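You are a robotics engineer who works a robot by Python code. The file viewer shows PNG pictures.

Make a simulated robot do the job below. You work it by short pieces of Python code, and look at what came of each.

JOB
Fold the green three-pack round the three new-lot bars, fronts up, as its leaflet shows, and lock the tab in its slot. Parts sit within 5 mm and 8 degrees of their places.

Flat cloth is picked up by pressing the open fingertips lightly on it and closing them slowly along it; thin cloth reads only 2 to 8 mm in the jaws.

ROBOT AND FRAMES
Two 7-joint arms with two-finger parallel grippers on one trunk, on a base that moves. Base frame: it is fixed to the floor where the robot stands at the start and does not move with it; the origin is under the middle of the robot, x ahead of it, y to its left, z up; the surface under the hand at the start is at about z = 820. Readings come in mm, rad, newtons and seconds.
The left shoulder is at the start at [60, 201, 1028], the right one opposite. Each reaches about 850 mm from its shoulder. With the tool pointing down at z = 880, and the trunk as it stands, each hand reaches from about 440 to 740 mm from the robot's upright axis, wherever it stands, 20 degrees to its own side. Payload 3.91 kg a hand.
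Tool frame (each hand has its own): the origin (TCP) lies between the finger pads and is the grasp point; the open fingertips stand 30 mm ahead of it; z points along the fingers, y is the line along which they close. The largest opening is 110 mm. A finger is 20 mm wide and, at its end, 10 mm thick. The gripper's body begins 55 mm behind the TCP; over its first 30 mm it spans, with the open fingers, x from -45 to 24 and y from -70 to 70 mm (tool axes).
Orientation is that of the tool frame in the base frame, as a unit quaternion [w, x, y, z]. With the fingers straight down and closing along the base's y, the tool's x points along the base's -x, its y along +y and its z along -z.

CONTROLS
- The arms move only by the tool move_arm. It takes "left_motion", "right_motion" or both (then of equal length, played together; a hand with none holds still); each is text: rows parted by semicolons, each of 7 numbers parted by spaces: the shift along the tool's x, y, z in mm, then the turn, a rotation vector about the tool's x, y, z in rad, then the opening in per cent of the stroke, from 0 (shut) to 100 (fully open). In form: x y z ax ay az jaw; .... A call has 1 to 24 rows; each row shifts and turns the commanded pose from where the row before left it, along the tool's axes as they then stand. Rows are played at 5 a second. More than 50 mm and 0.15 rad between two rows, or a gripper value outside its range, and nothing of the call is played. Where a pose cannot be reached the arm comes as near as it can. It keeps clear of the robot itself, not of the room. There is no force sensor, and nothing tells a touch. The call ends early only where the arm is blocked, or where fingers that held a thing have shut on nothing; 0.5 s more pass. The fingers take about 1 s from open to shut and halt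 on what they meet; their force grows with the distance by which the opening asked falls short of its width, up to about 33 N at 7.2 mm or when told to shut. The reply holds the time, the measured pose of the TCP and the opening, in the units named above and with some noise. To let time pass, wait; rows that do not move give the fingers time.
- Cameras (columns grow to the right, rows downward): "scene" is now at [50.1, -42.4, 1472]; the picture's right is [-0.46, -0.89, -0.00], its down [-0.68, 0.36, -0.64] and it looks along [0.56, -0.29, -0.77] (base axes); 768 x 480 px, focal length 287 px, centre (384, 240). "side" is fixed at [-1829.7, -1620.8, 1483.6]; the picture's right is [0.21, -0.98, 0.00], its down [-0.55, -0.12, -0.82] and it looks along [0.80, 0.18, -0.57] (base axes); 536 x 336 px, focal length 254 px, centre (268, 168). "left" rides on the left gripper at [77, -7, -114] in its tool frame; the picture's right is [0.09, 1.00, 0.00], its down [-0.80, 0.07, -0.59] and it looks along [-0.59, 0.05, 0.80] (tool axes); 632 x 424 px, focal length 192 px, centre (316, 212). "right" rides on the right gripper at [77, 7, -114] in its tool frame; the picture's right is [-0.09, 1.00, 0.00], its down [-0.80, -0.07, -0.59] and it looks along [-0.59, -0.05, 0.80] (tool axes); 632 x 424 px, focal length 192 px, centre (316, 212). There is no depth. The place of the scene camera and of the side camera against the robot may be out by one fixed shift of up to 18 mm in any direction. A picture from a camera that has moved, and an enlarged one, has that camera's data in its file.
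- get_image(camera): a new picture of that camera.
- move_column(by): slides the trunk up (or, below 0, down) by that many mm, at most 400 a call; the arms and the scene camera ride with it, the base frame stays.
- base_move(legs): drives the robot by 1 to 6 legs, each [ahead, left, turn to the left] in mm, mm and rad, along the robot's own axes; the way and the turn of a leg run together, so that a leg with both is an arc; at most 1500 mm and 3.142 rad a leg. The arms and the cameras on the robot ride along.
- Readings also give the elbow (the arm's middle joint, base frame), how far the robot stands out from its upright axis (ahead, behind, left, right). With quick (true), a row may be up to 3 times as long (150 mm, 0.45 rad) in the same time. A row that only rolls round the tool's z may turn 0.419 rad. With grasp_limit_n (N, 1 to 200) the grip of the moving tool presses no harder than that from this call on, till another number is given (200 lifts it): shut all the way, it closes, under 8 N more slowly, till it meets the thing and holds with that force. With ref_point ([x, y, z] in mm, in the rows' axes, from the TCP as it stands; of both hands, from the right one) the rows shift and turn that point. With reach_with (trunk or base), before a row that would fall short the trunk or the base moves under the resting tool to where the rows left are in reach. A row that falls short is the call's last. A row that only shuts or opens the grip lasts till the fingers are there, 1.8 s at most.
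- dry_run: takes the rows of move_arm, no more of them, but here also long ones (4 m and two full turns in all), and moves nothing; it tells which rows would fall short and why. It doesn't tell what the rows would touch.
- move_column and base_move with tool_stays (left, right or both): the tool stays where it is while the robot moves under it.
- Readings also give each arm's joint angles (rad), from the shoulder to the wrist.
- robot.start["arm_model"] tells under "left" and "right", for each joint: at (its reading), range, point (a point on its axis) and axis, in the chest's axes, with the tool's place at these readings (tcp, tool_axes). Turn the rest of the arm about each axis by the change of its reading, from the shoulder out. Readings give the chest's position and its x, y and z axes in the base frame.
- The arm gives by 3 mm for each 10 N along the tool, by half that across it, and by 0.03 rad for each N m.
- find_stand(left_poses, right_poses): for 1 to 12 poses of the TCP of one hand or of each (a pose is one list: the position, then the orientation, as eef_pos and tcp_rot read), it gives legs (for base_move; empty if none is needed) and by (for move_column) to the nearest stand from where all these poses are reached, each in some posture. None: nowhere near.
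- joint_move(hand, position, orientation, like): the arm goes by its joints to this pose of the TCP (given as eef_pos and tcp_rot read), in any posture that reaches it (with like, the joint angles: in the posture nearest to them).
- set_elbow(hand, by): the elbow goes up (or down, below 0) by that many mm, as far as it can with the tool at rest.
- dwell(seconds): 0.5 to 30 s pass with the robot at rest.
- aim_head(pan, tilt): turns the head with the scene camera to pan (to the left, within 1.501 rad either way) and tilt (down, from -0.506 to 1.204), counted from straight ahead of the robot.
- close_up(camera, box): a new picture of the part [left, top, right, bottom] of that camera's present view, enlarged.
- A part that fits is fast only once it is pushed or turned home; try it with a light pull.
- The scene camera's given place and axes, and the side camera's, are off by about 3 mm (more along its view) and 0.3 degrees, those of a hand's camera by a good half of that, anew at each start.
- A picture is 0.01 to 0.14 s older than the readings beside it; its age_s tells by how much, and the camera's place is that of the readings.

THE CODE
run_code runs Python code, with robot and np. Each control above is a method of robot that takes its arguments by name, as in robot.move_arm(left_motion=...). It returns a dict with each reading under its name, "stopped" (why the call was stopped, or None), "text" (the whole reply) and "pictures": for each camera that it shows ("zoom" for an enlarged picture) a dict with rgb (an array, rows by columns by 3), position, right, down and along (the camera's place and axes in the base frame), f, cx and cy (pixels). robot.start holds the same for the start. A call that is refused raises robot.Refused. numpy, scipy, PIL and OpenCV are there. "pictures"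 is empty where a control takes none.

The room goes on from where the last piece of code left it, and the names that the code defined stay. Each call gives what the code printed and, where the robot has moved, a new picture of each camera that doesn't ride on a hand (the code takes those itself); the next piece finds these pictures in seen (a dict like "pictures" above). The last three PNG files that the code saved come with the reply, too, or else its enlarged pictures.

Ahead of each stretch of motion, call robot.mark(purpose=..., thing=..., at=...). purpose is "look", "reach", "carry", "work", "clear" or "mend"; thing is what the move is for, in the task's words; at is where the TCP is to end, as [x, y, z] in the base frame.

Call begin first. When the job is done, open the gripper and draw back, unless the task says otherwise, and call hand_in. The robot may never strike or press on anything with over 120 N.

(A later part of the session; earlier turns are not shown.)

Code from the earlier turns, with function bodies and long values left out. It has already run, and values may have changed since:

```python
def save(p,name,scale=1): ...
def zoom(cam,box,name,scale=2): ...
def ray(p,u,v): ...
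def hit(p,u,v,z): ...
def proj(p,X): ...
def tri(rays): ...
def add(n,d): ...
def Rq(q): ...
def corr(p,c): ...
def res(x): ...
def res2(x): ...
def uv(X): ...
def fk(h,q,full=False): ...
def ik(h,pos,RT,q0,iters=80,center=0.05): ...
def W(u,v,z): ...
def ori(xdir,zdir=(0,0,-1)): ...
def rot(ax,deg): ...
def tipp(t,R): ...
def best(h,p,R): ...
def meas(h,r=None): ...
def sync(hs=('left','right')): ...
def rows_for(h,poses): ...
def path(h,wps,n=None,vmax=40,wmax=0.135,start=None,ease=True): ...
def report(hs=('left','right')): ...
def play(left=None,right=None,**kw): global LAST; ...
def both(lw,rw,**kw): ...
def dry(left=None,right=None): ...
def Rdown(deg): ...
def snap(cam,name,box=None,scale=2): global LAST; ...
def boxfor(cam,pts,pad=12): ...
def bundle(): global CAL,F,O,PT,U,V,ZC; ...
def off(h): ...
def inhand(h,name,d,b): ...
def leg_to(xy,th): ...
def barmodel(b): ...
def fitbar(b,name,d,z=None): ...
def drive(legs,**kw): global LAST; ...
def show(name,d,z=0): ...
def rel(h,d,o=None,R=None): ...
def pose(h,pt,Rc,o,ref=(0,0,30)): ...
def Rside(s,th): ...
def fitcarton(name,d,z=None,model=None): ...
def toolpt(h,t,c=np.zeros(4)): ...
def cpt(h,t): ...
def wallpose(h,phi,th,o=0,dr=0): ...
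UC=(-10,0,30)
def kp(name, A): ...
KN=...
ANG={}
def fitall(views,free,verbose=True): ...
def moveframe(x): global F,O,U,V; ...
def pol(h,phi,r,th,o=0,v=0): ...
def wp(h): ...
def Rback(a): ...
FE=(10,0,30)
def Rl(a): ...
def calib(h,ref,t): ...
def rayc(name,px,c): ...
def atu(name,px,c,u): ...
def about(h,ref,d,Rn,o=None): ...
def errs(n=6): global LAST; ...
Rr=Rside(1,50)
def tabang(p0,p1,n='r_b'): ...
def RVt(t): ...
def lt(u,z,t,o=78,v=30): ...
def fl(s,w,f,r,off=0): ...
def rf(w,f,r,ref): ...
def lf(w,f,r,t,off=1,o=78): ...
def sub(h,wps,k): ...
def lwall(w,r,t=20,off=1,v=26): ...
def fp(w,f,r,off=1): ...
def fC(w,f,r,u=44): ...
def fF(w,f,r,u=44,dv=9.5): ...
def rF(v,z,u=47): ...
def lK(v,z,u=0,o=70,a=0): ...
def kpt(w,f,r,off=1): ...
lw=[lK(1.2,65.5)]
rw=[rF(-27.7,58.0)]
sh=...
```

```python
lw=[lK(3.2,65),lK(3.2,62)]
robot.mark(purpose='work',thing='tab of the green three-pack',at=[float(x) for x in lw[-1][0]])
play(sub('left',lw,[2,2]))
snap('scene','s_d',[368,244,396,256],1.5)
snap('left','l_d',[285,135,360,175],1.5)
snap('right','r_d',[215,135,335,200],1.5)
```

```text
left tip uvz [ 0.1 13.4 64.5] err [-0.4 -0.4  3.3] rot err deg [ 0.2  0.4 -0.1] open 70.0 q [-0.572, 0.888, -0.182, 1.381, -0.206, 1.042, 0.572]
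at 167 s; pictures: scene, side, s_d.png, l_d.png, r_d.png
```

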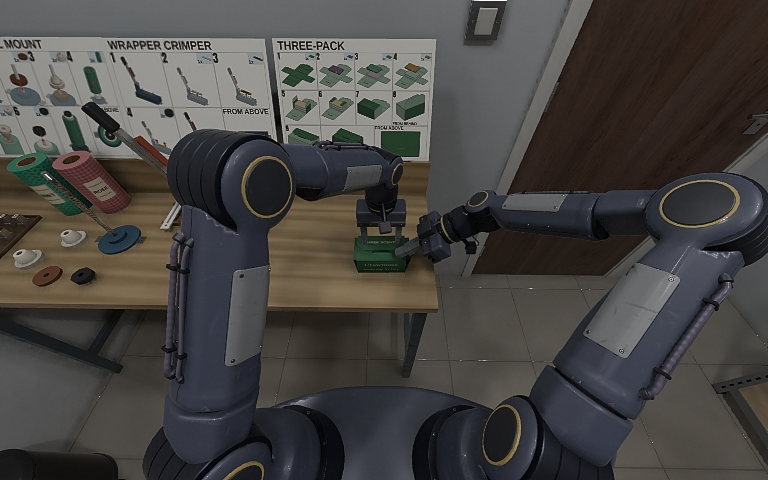

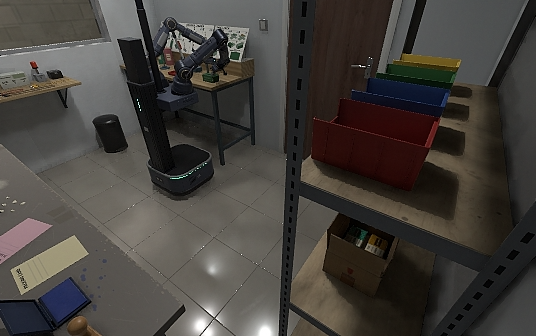

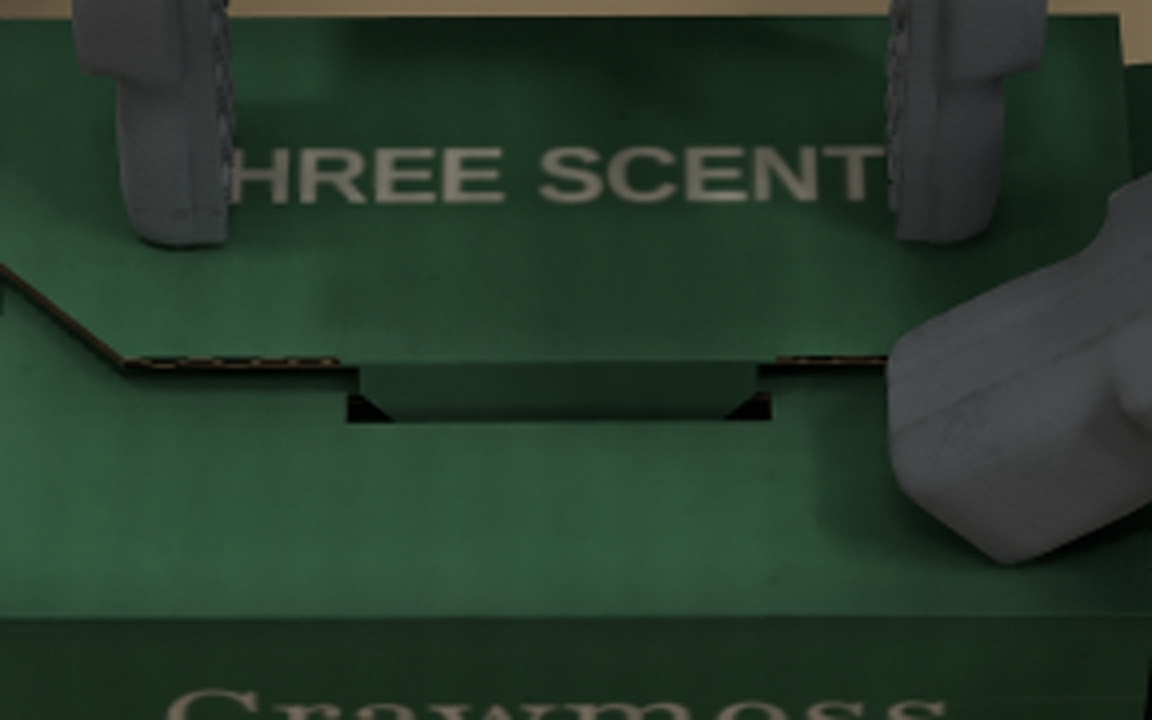

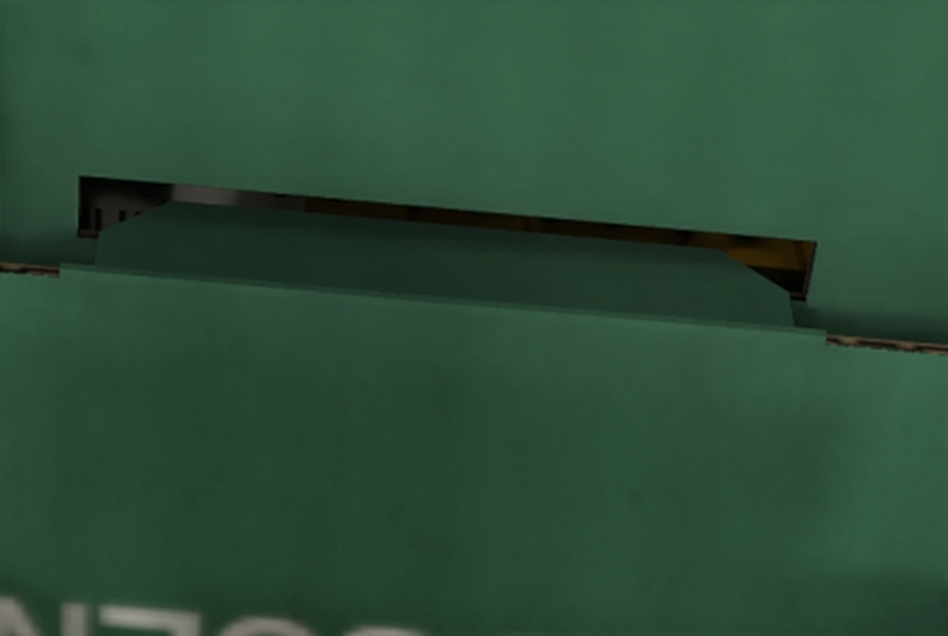

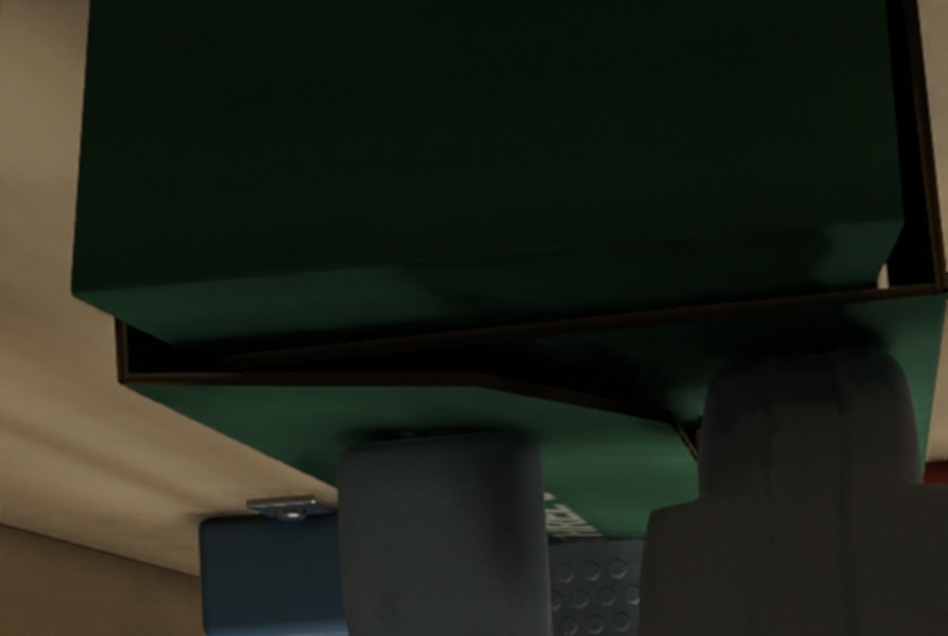

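```python
lw=[lK(2.2,59.5,a=-2),lK(1.7,57,a=-3)]
robot.mark(purpose='work',thing='tab of the green three-pack',at=[float(x) for x in lw[-1][0]])
play(sub('left',lw,[2,2]));report()
snap('scene','s_c',[345,215,425,285],1.5)
snap('left','l_c',[220,90,420,220],2)
snap('right','r_d',[215,135,340,200],2)
```

```text
left tip uvz [ 0.1 11.  60.5] err [-0.5 -1.   3.8] rot err deg [-0.2  0.1 -0.1] open 69.9 q [-0.595, 0.869, -0.195, 1.438, -0.229, 0.969, 0.599]
left tip uvz [ 0.1 11.  60.5] err [-0.5 -1.   3.8] rot err deg [-0.2  0.1 -0.1] open 69.9 q [-0.595, 0.869, -0.195, 1.438, -0.229, 0.969, 0.599]
right tip uvz [ 38.4 -28.   65.3] err [-0.6 -0.1  0.3] rot err deg [ 0.   0.2 -0. ] open 0.1 q [0.442, 0.77, 0.552, 1.773, 0.236, 0.71, -1.78]
at 168 s; pictures: scene, side, s_c.png, l_c.png, r_d.png
```

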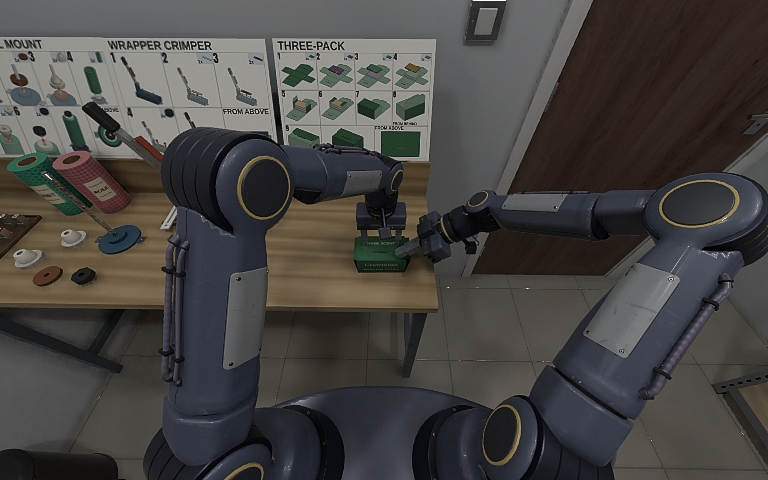

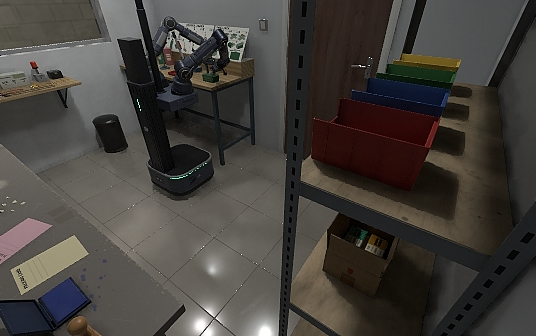

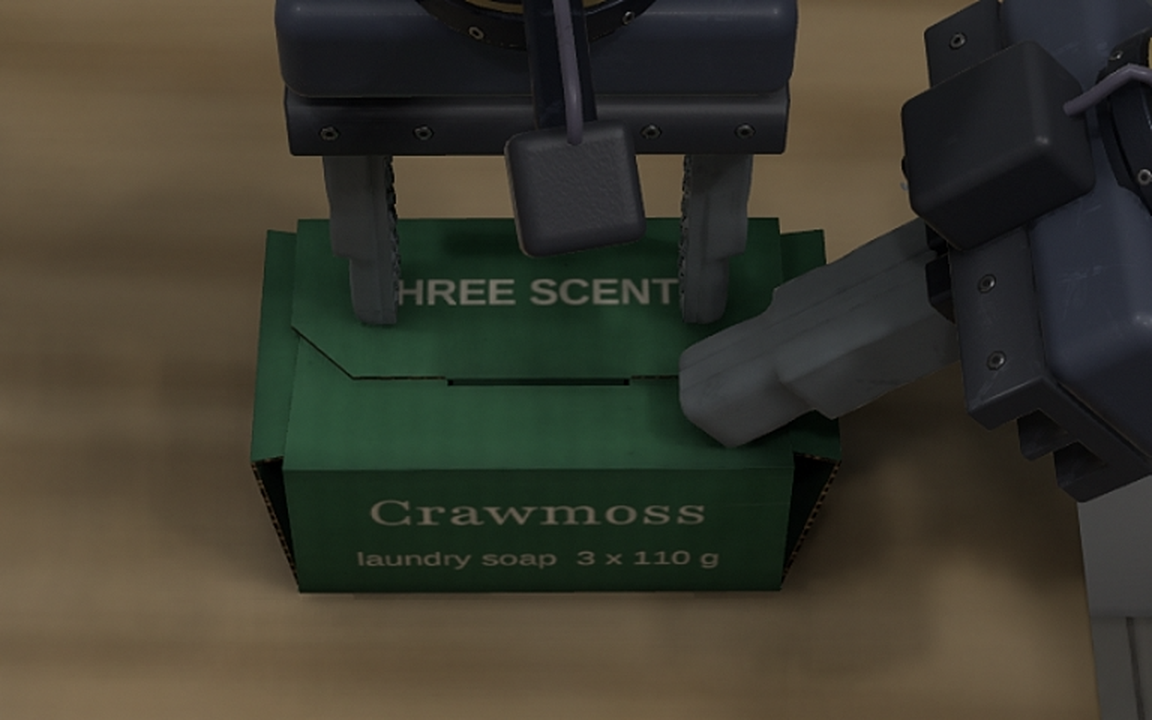

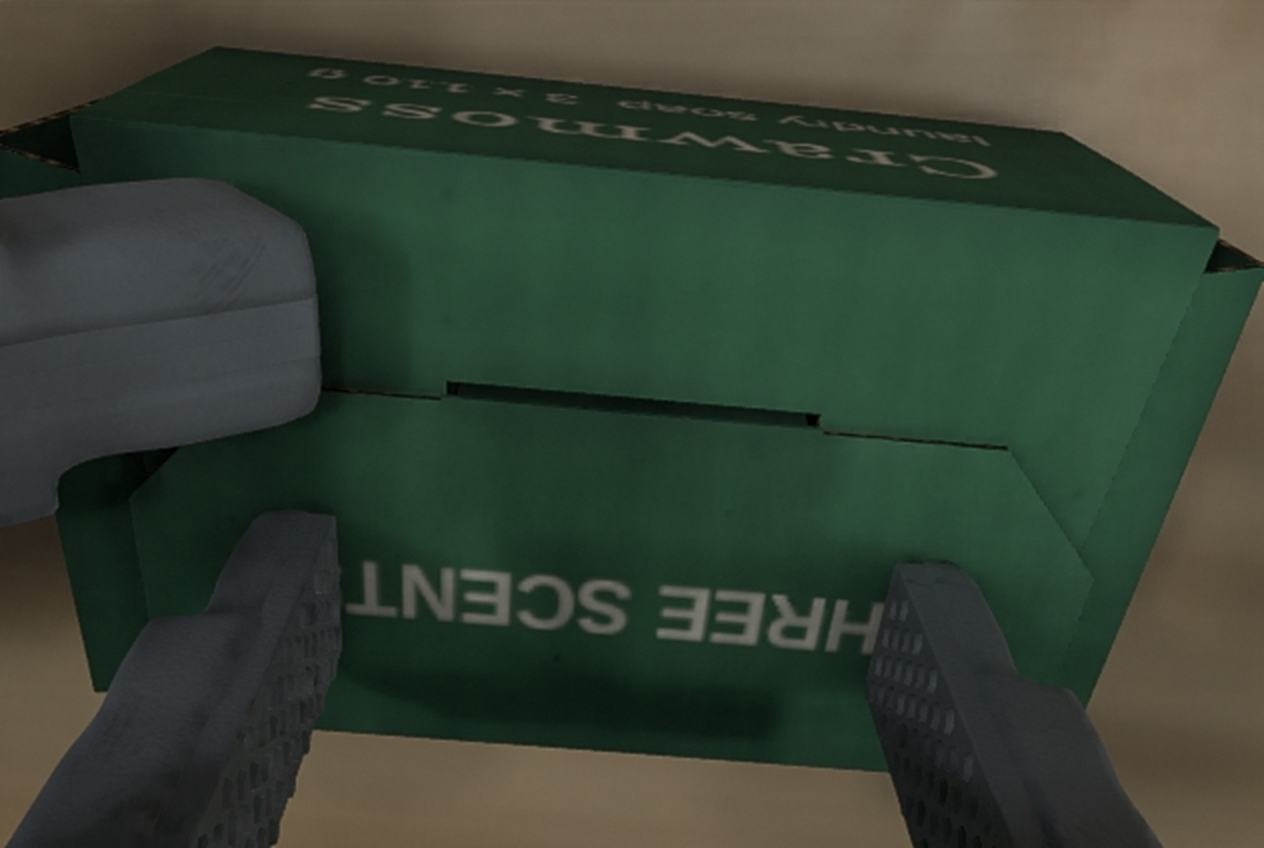

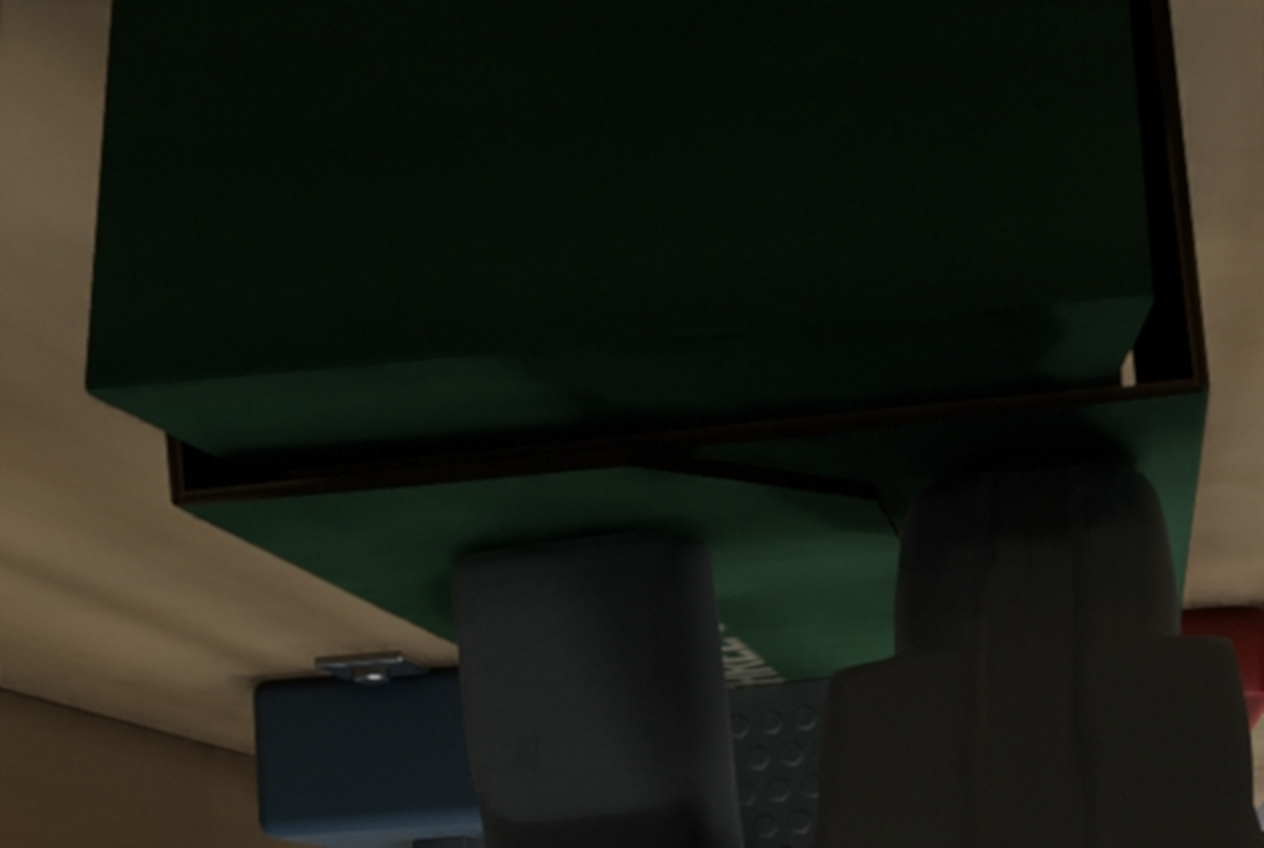

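```python
lw=[lK(1.7,63,a=-3)]
rw=[rF(-27,68,u=52),rF(-18,68,u=88),pose('right',(86,-5,58),Rr,0,UC),pose('right',(77,0,48),Rr,0,UC)]
R_=sub('right',rw,[2,1,1,2]);L=sub('left',lw,[3]);L+=[L[-1]]*(len(R_)-3);dry(L,R_)
robot.mark(purpose='reach',thing='right side wall of the green three-pack',at=[float(x) for x in rw[-1][0]])
play(L,R_)
snap('scene','s_c',[345,215,425,285],1.5)
snap('left','l_c',[220,90,420,220],2)
snap('side','sd',[195,58,240,88],2)
```

```text
every row is in reach
left tip uvz [ 0.2 11.5 65.2] err [-0.5 -0.6  2.5] rot err deg [-0.1  0.1 -0.1] open 69.9 q [-0.6, 0.864, -0.195, 1.433, -0.229, 0.977, 0.6]
right tip uvz [82.1  1.2 37.9] err [ 0.2  1.4 -1.7] rot err deg [-0.   0.1 -0.1] open 0.1 q [0.503, 0.846, 0.52, 1.642, 0.188, 0.808, -1.84]
at 169 s; pictures: scene, side, s_c.png, l_c.png, sd.png
```

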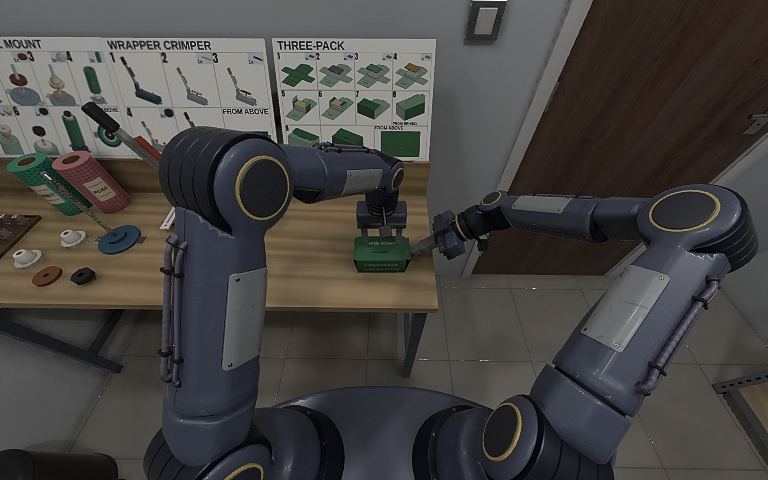

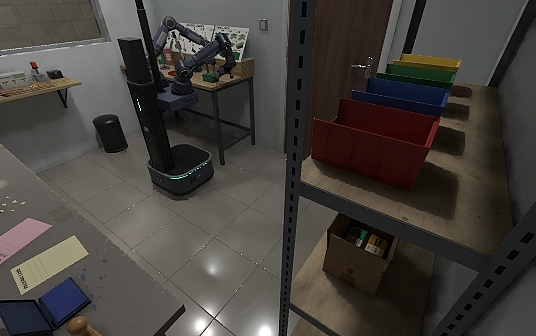

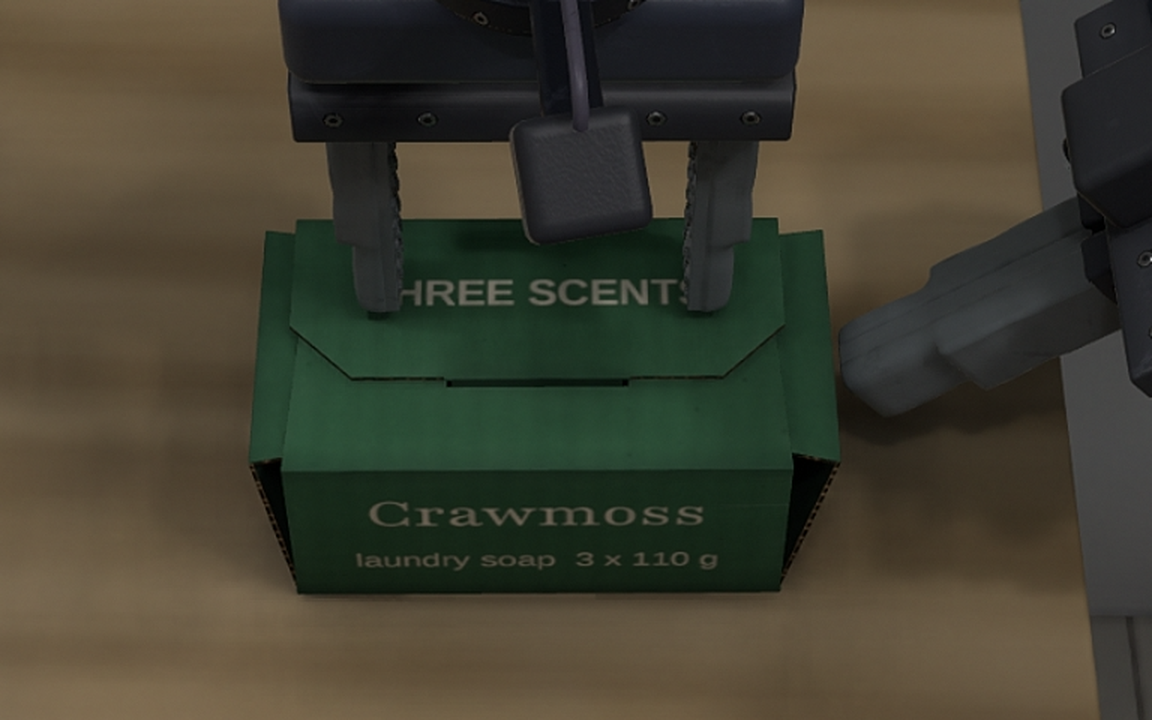

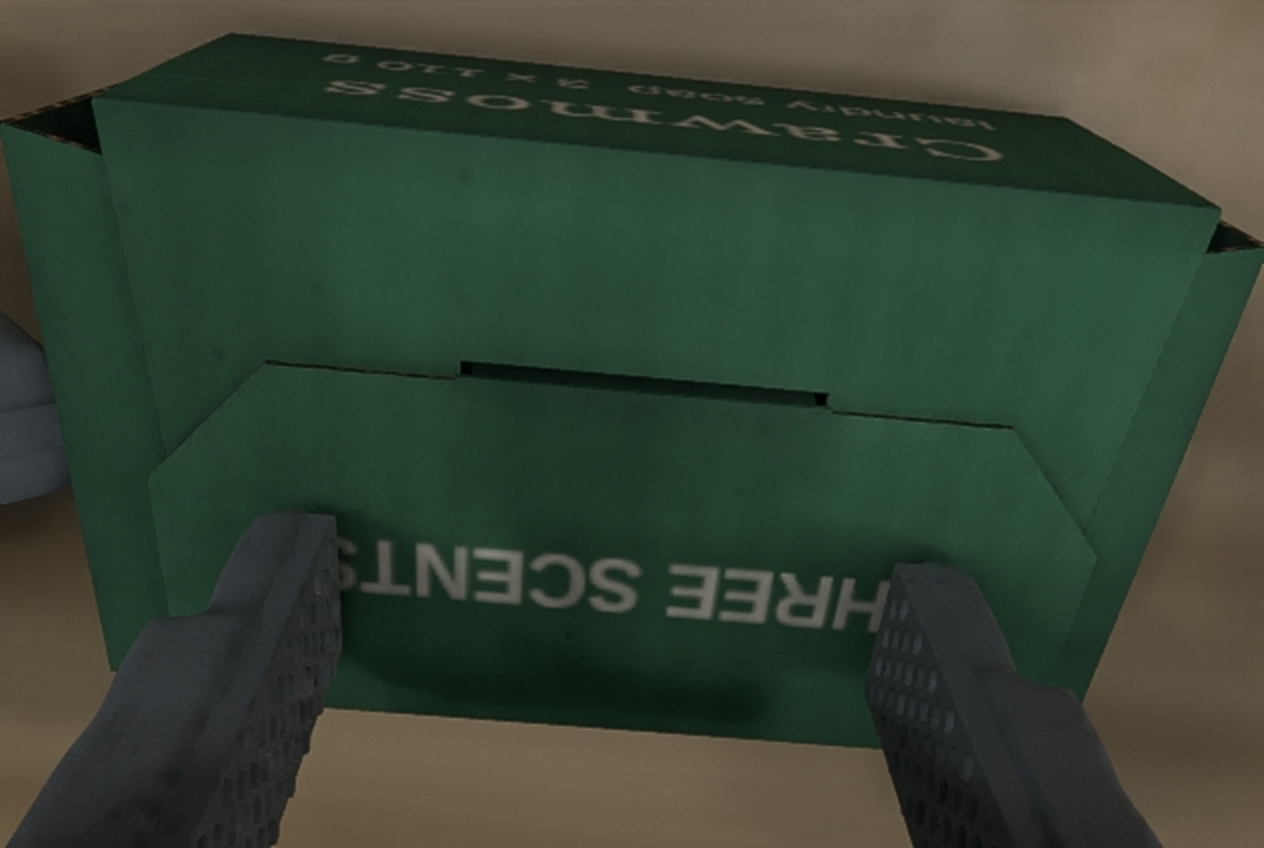

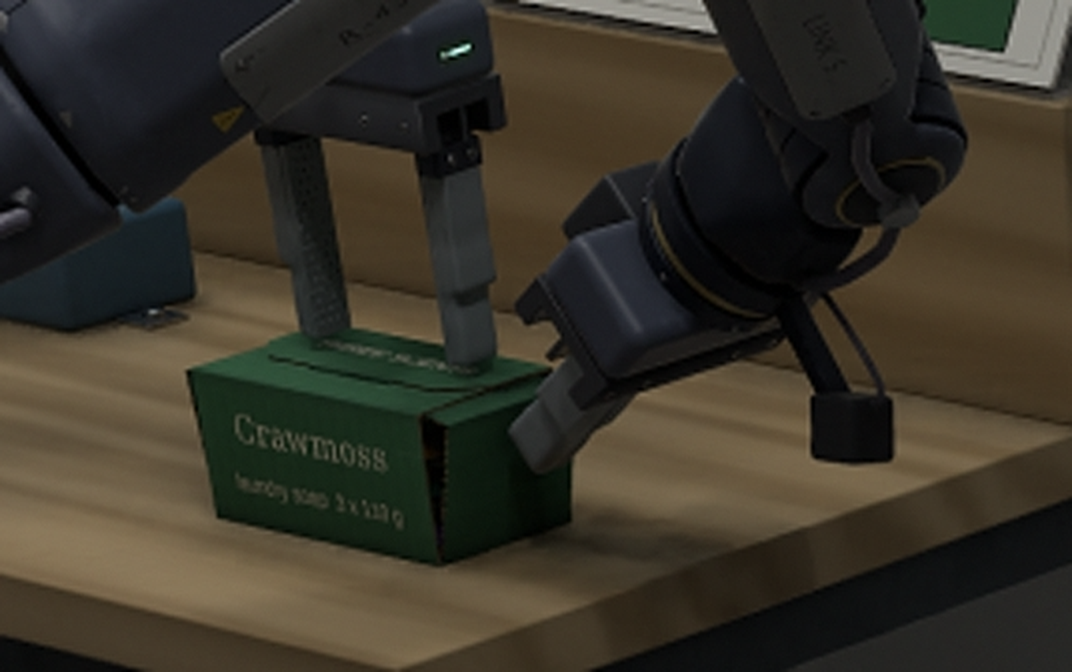

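```python
lw=[lt(-52,70,6,70,5),lt(-76,66,15,70,0),lt(-76,49,20,70,0)]
L=sub('left',lw,[2,2,2])
robot.mark(purpose='reach',thing='left side wall of the green three-pack',at=[float(x) for x in lw[-1][0]])
for a in L: print(uv(a[0]+a[1]@[0,35,30]),uv(a[0]+a[1]@[0,45,30]),uv(a[0]+a[1]@[0,-35,30]))
play(L)
lw=[lt(-63.2,48,20,70,0)];rw=[pose('right',(62,0,49),Rr,0,UC)]
robot.mark(purpose='work',thing='side walls of the green three-pack',at=[float(x) for x in lw[-1][0]])
play(path('left',lw,n=5),path('right',rw,n=5))
snap('scene','s_c',[345,215,425,285],1.5)
snap('left','l_c',[180,60,460,240],2)
snap('side','sd',[195,58,240,88],2)
```

```text
[-41.8   8.9  67.6] [-51.8   8.9  67.1] [28.1  8.9 71.3]
[-51.3   5.5  69.2] [-61.2   5.5  68.2] [18.3  5.5 76.5]
[-65.6   2.3  67.2] [-75.5   2.3  65.4] [ 3.2  2.3 80. ]
[-75.3   0.5  65.2] [-85.    0.5  62.6] [-7.7  0.5 83.3]
[-76.1   0.5  59.5] [-85.6   0.5  56.5] [-9.3  0.5 80.5]
[-75.3   0.5  48.2] [-84.7   0.5  44.8] [-9.5  0.5 72.1]
left tip uvz [-45.6   0.8  63.2] err [-3.1  0.2  3.1] rot err deg [0.1 0.2 0.2] open 69.9 q [-0.239, 0.7, -0.012, 1.625, 0.005, 0.81, 0.236]
left tip uvz [-31.6   0.3  60.4] err [-1.8 -0.3  1.3] rot err deg [0.1 0.2 0.1] open 70.3 q [-0.267, 0.721, -0.014, 1.611, 0.003, 0.805, 0.265]
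right tip uvz [67.5  0.7 40. ] err [ 0.6  0.9 -0.6] rot err deg [-0.1  0.1 -0.1] open 0.1 q [0.476, 0.85, 0.522, 1.653, 0.19, 0.78, -1.819]
at 172 s; pictures: scene, side, s_c.png, l_c.png, sd.png
```

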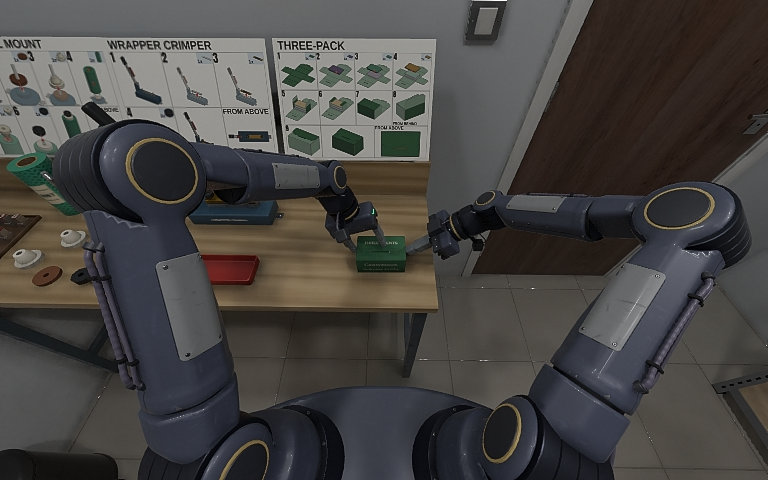

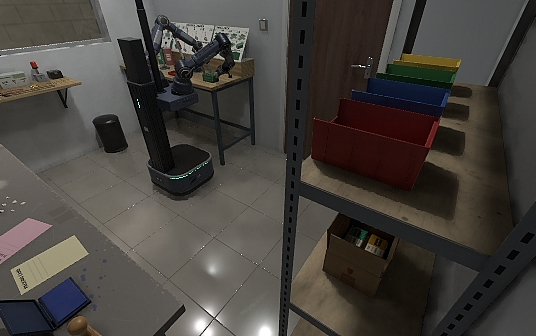

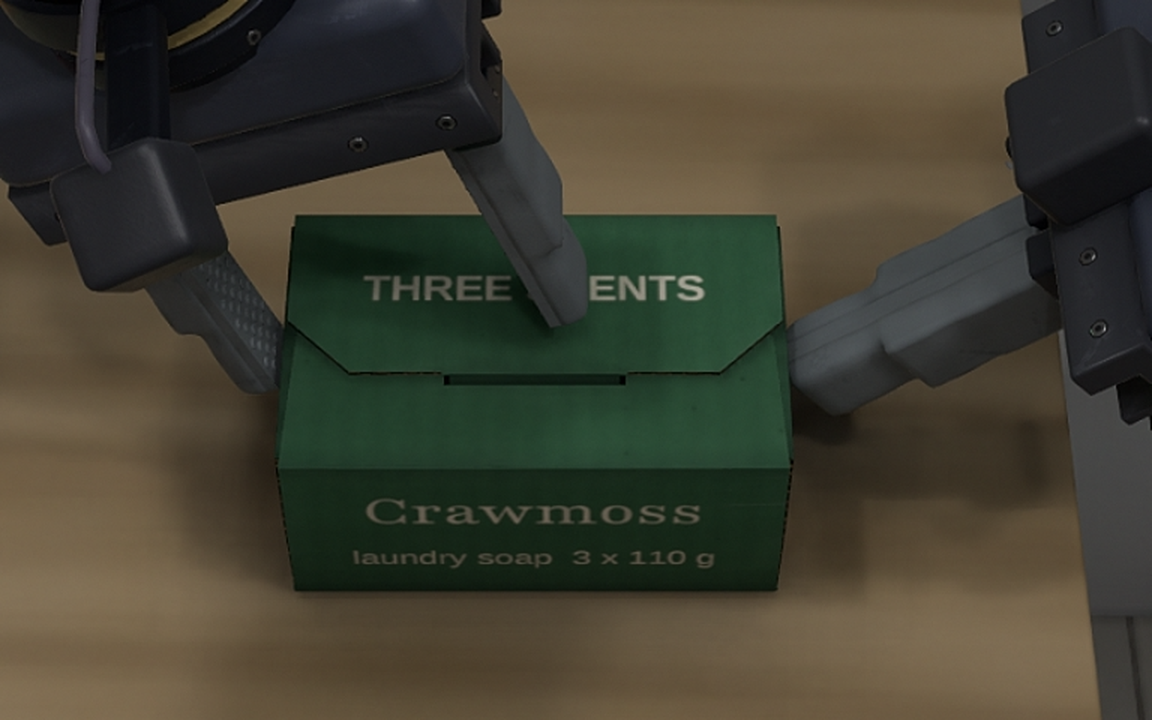

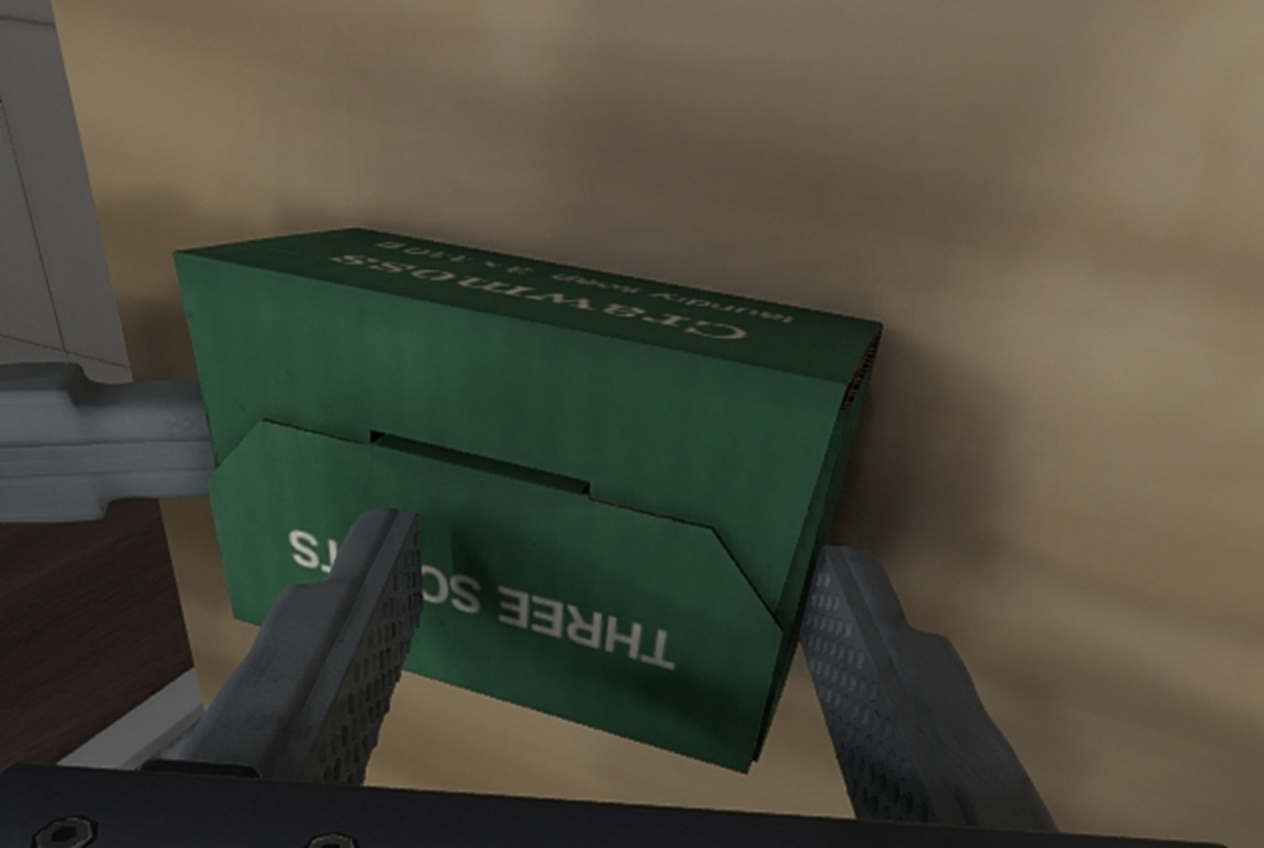

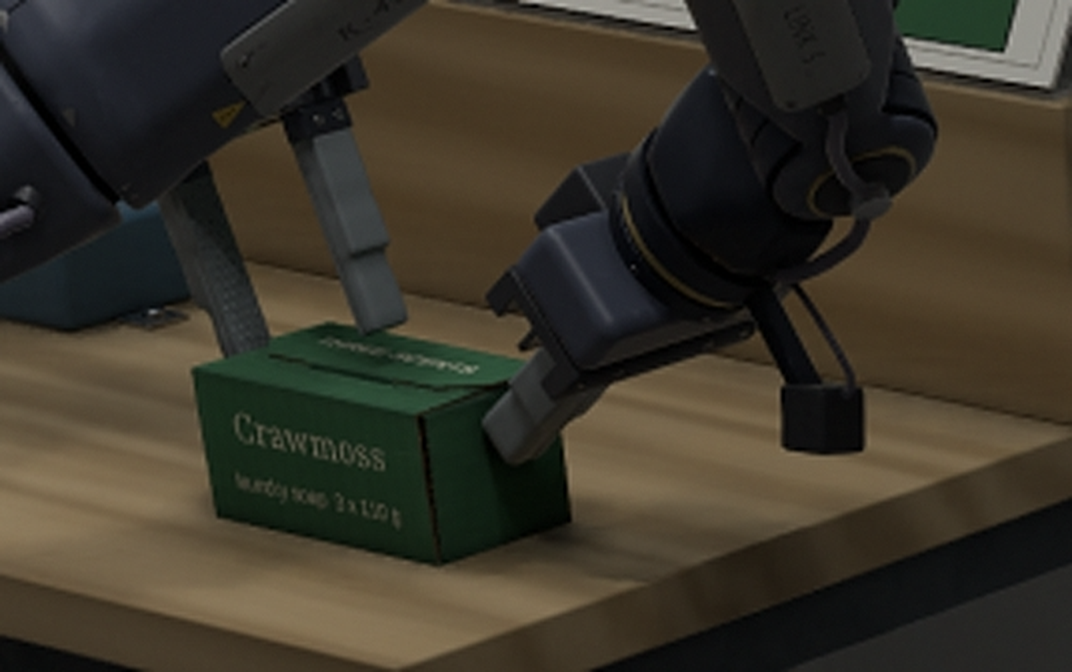

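```python
lw=[rel('left',(-18,0,8))];rw=[rel('right',(20,0,8))]
robot.mark(purpose='clear',thing='green three-pack',at=[float(x) for x in lw[-1][0]])
play(path('left',lw,n=4),path('right',rw,n=4))
snap('scene','s_c',[345,215,425,285],1.5)
snap('left','l_c',[180,60,460,240],2)
snap('right','r_c',[200,80,430,240],2)
```

```text
left tip uvz [-47.9  -0.9  69.4] err [-0.2 -1.5  2.2] rot err deg [0.1 0.1 0.2] open 70.4 q [-0.237, 0.684, -0.014, 1.623, 0.005, 0.827, 0.234]
right tip uvz [86.7 -0.6 47.8] err [-0.2 -0.4 -0.8] rot err deg [-0.   0.1 -0.1] open 0.1 q [0.515, 0.822, 0.529, 1.646, 0.19, 0.829, -1.834]
at 173 s; pictures: scene, side, s_c.png, l_c.png, r_c.png
```

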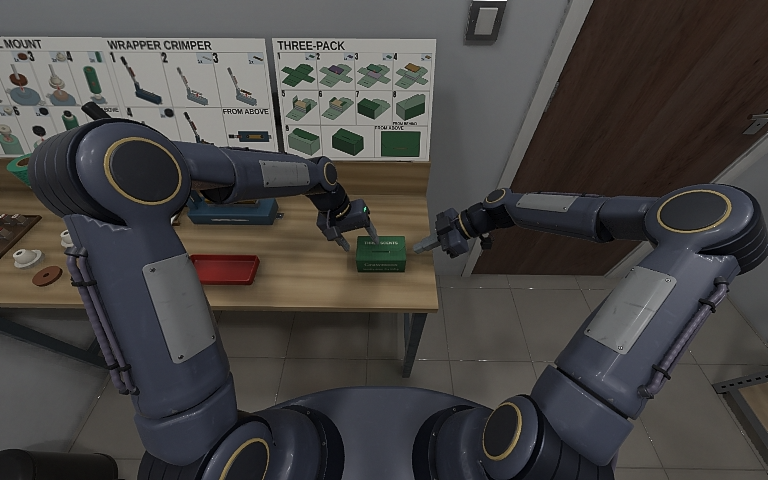

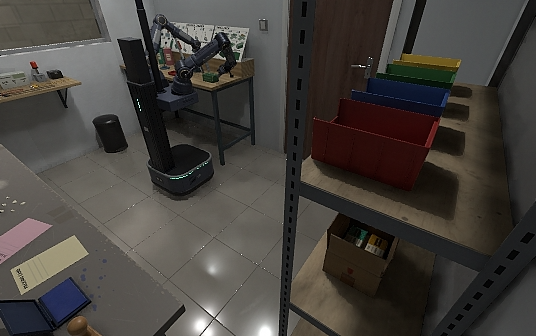

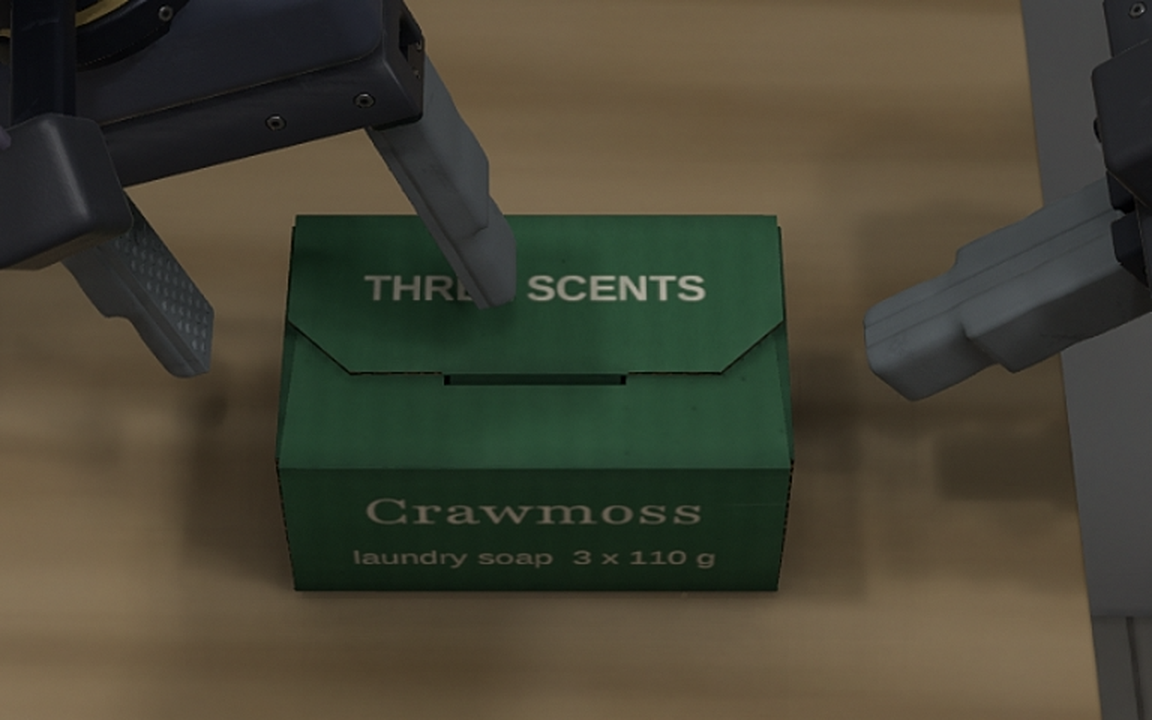

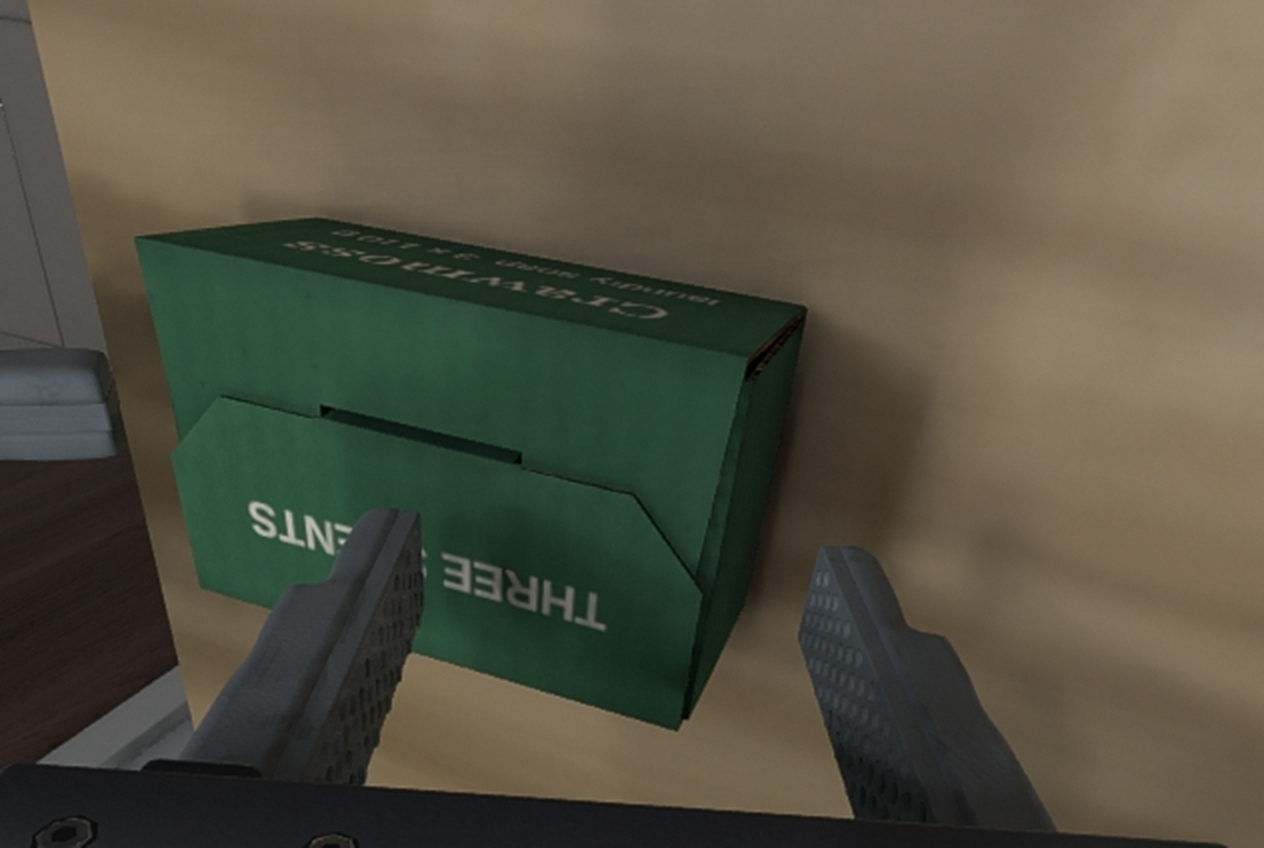

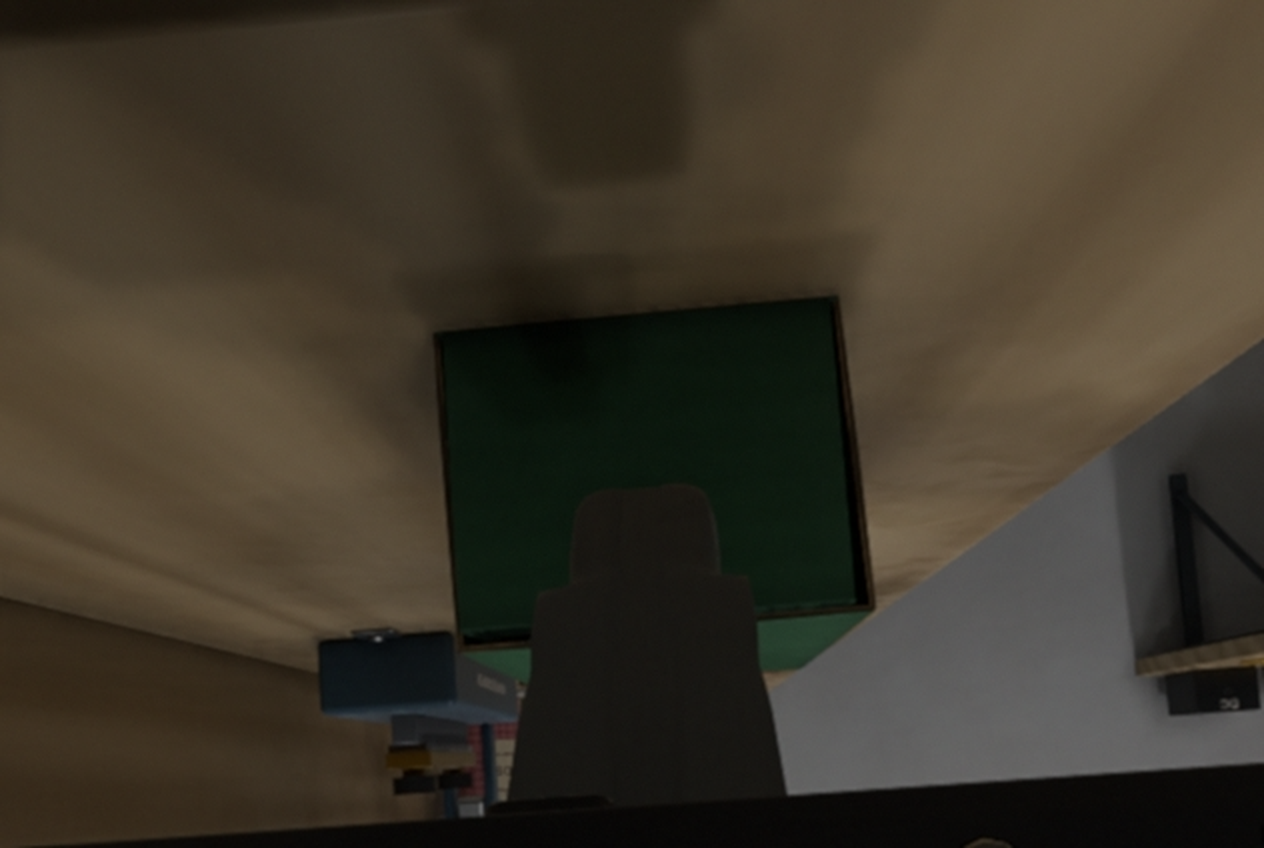

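```python
ANG.update(L1=90,R1=90,K1=90,K2=90,F1=88,F2=92)
x,sh=fitall({'s_c':{'D0':(295,591),'C0':(777,590),'Fcl':(279,469),'Fcr':(790,469),'Rcf':(794,458),'Rcb':(780,226),'Lcf':(276,459),'Lcb':(292,227),'Kcl':(297,215),'Kcr':(776,215),'Kl1':(288,320),'Kr1':(783,320),'Kl2':(350,373),'Kr2':(722,373)},
 'l_c':{'C0':(316,218),'D0':(804,306),'Fcl':(745,357),'Fcr':(134,238),'Kl1':(700,589),'Kr1':(171,456),'Kl2':(633,493),'Kr2':(222,396),'Kcl':(679,730),'Kcr':(200,587),'Lcb':(689,719)}},['L1','R1','F1','F2','K1','K2'])
for k in ['slotR','Tr0']: print(k,kp(KN[k],ANG))
for a,b in [((350,373),(633,493)),((722,373),(222,396)),((444,385),(522,452)),((626,385),(322,405))]:
    print(tri([rayc('s_c',a,sh['s_c']),rayc('l_c',b,sh['l_c'])]))
snap('scene','s_d',[364,244,398,258],1.5)
snap('left','l_d',[235,130,320,180],1.5)
snap('side','sd',[200,68,224,84],2)
```

```text
pose [-0.61, 0.46, -0.28] {'L1': 89.4, 'R1': 89.6, 'F1': 87.2, 'F2': 312.5, 'K1': 89.9, 'K2': 89.2} shifts [[-0.1, -0.0, 0.0], [1.1, 0.3, -1.4]] rms 0.53
slotR [ 22.4 -59.7  74.7]
Tr0 [ 21.2 -13.1  59.8]
(array([-45.5, -13.1,  59.7]), [np.float64(0.07024744076604728), np.float64(0.07024744076603814)])
(array([ 45.9, -12.6,  58.8]), [np.float64(0.09766450230250123), np.float64(0.09766450230245255)])
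(array([-22.4, -15.4,  58. ]), [np.float64(0.07704117314071417), np.float64(0.07704117314078632)])
(array([ 22.3, -15.1,  57.4]), [np.float64(0.030732205321805522), np.float64(0.03073220532181037)])
at 173 s; pictures: s_d.png, l_d.png, sd.png
```

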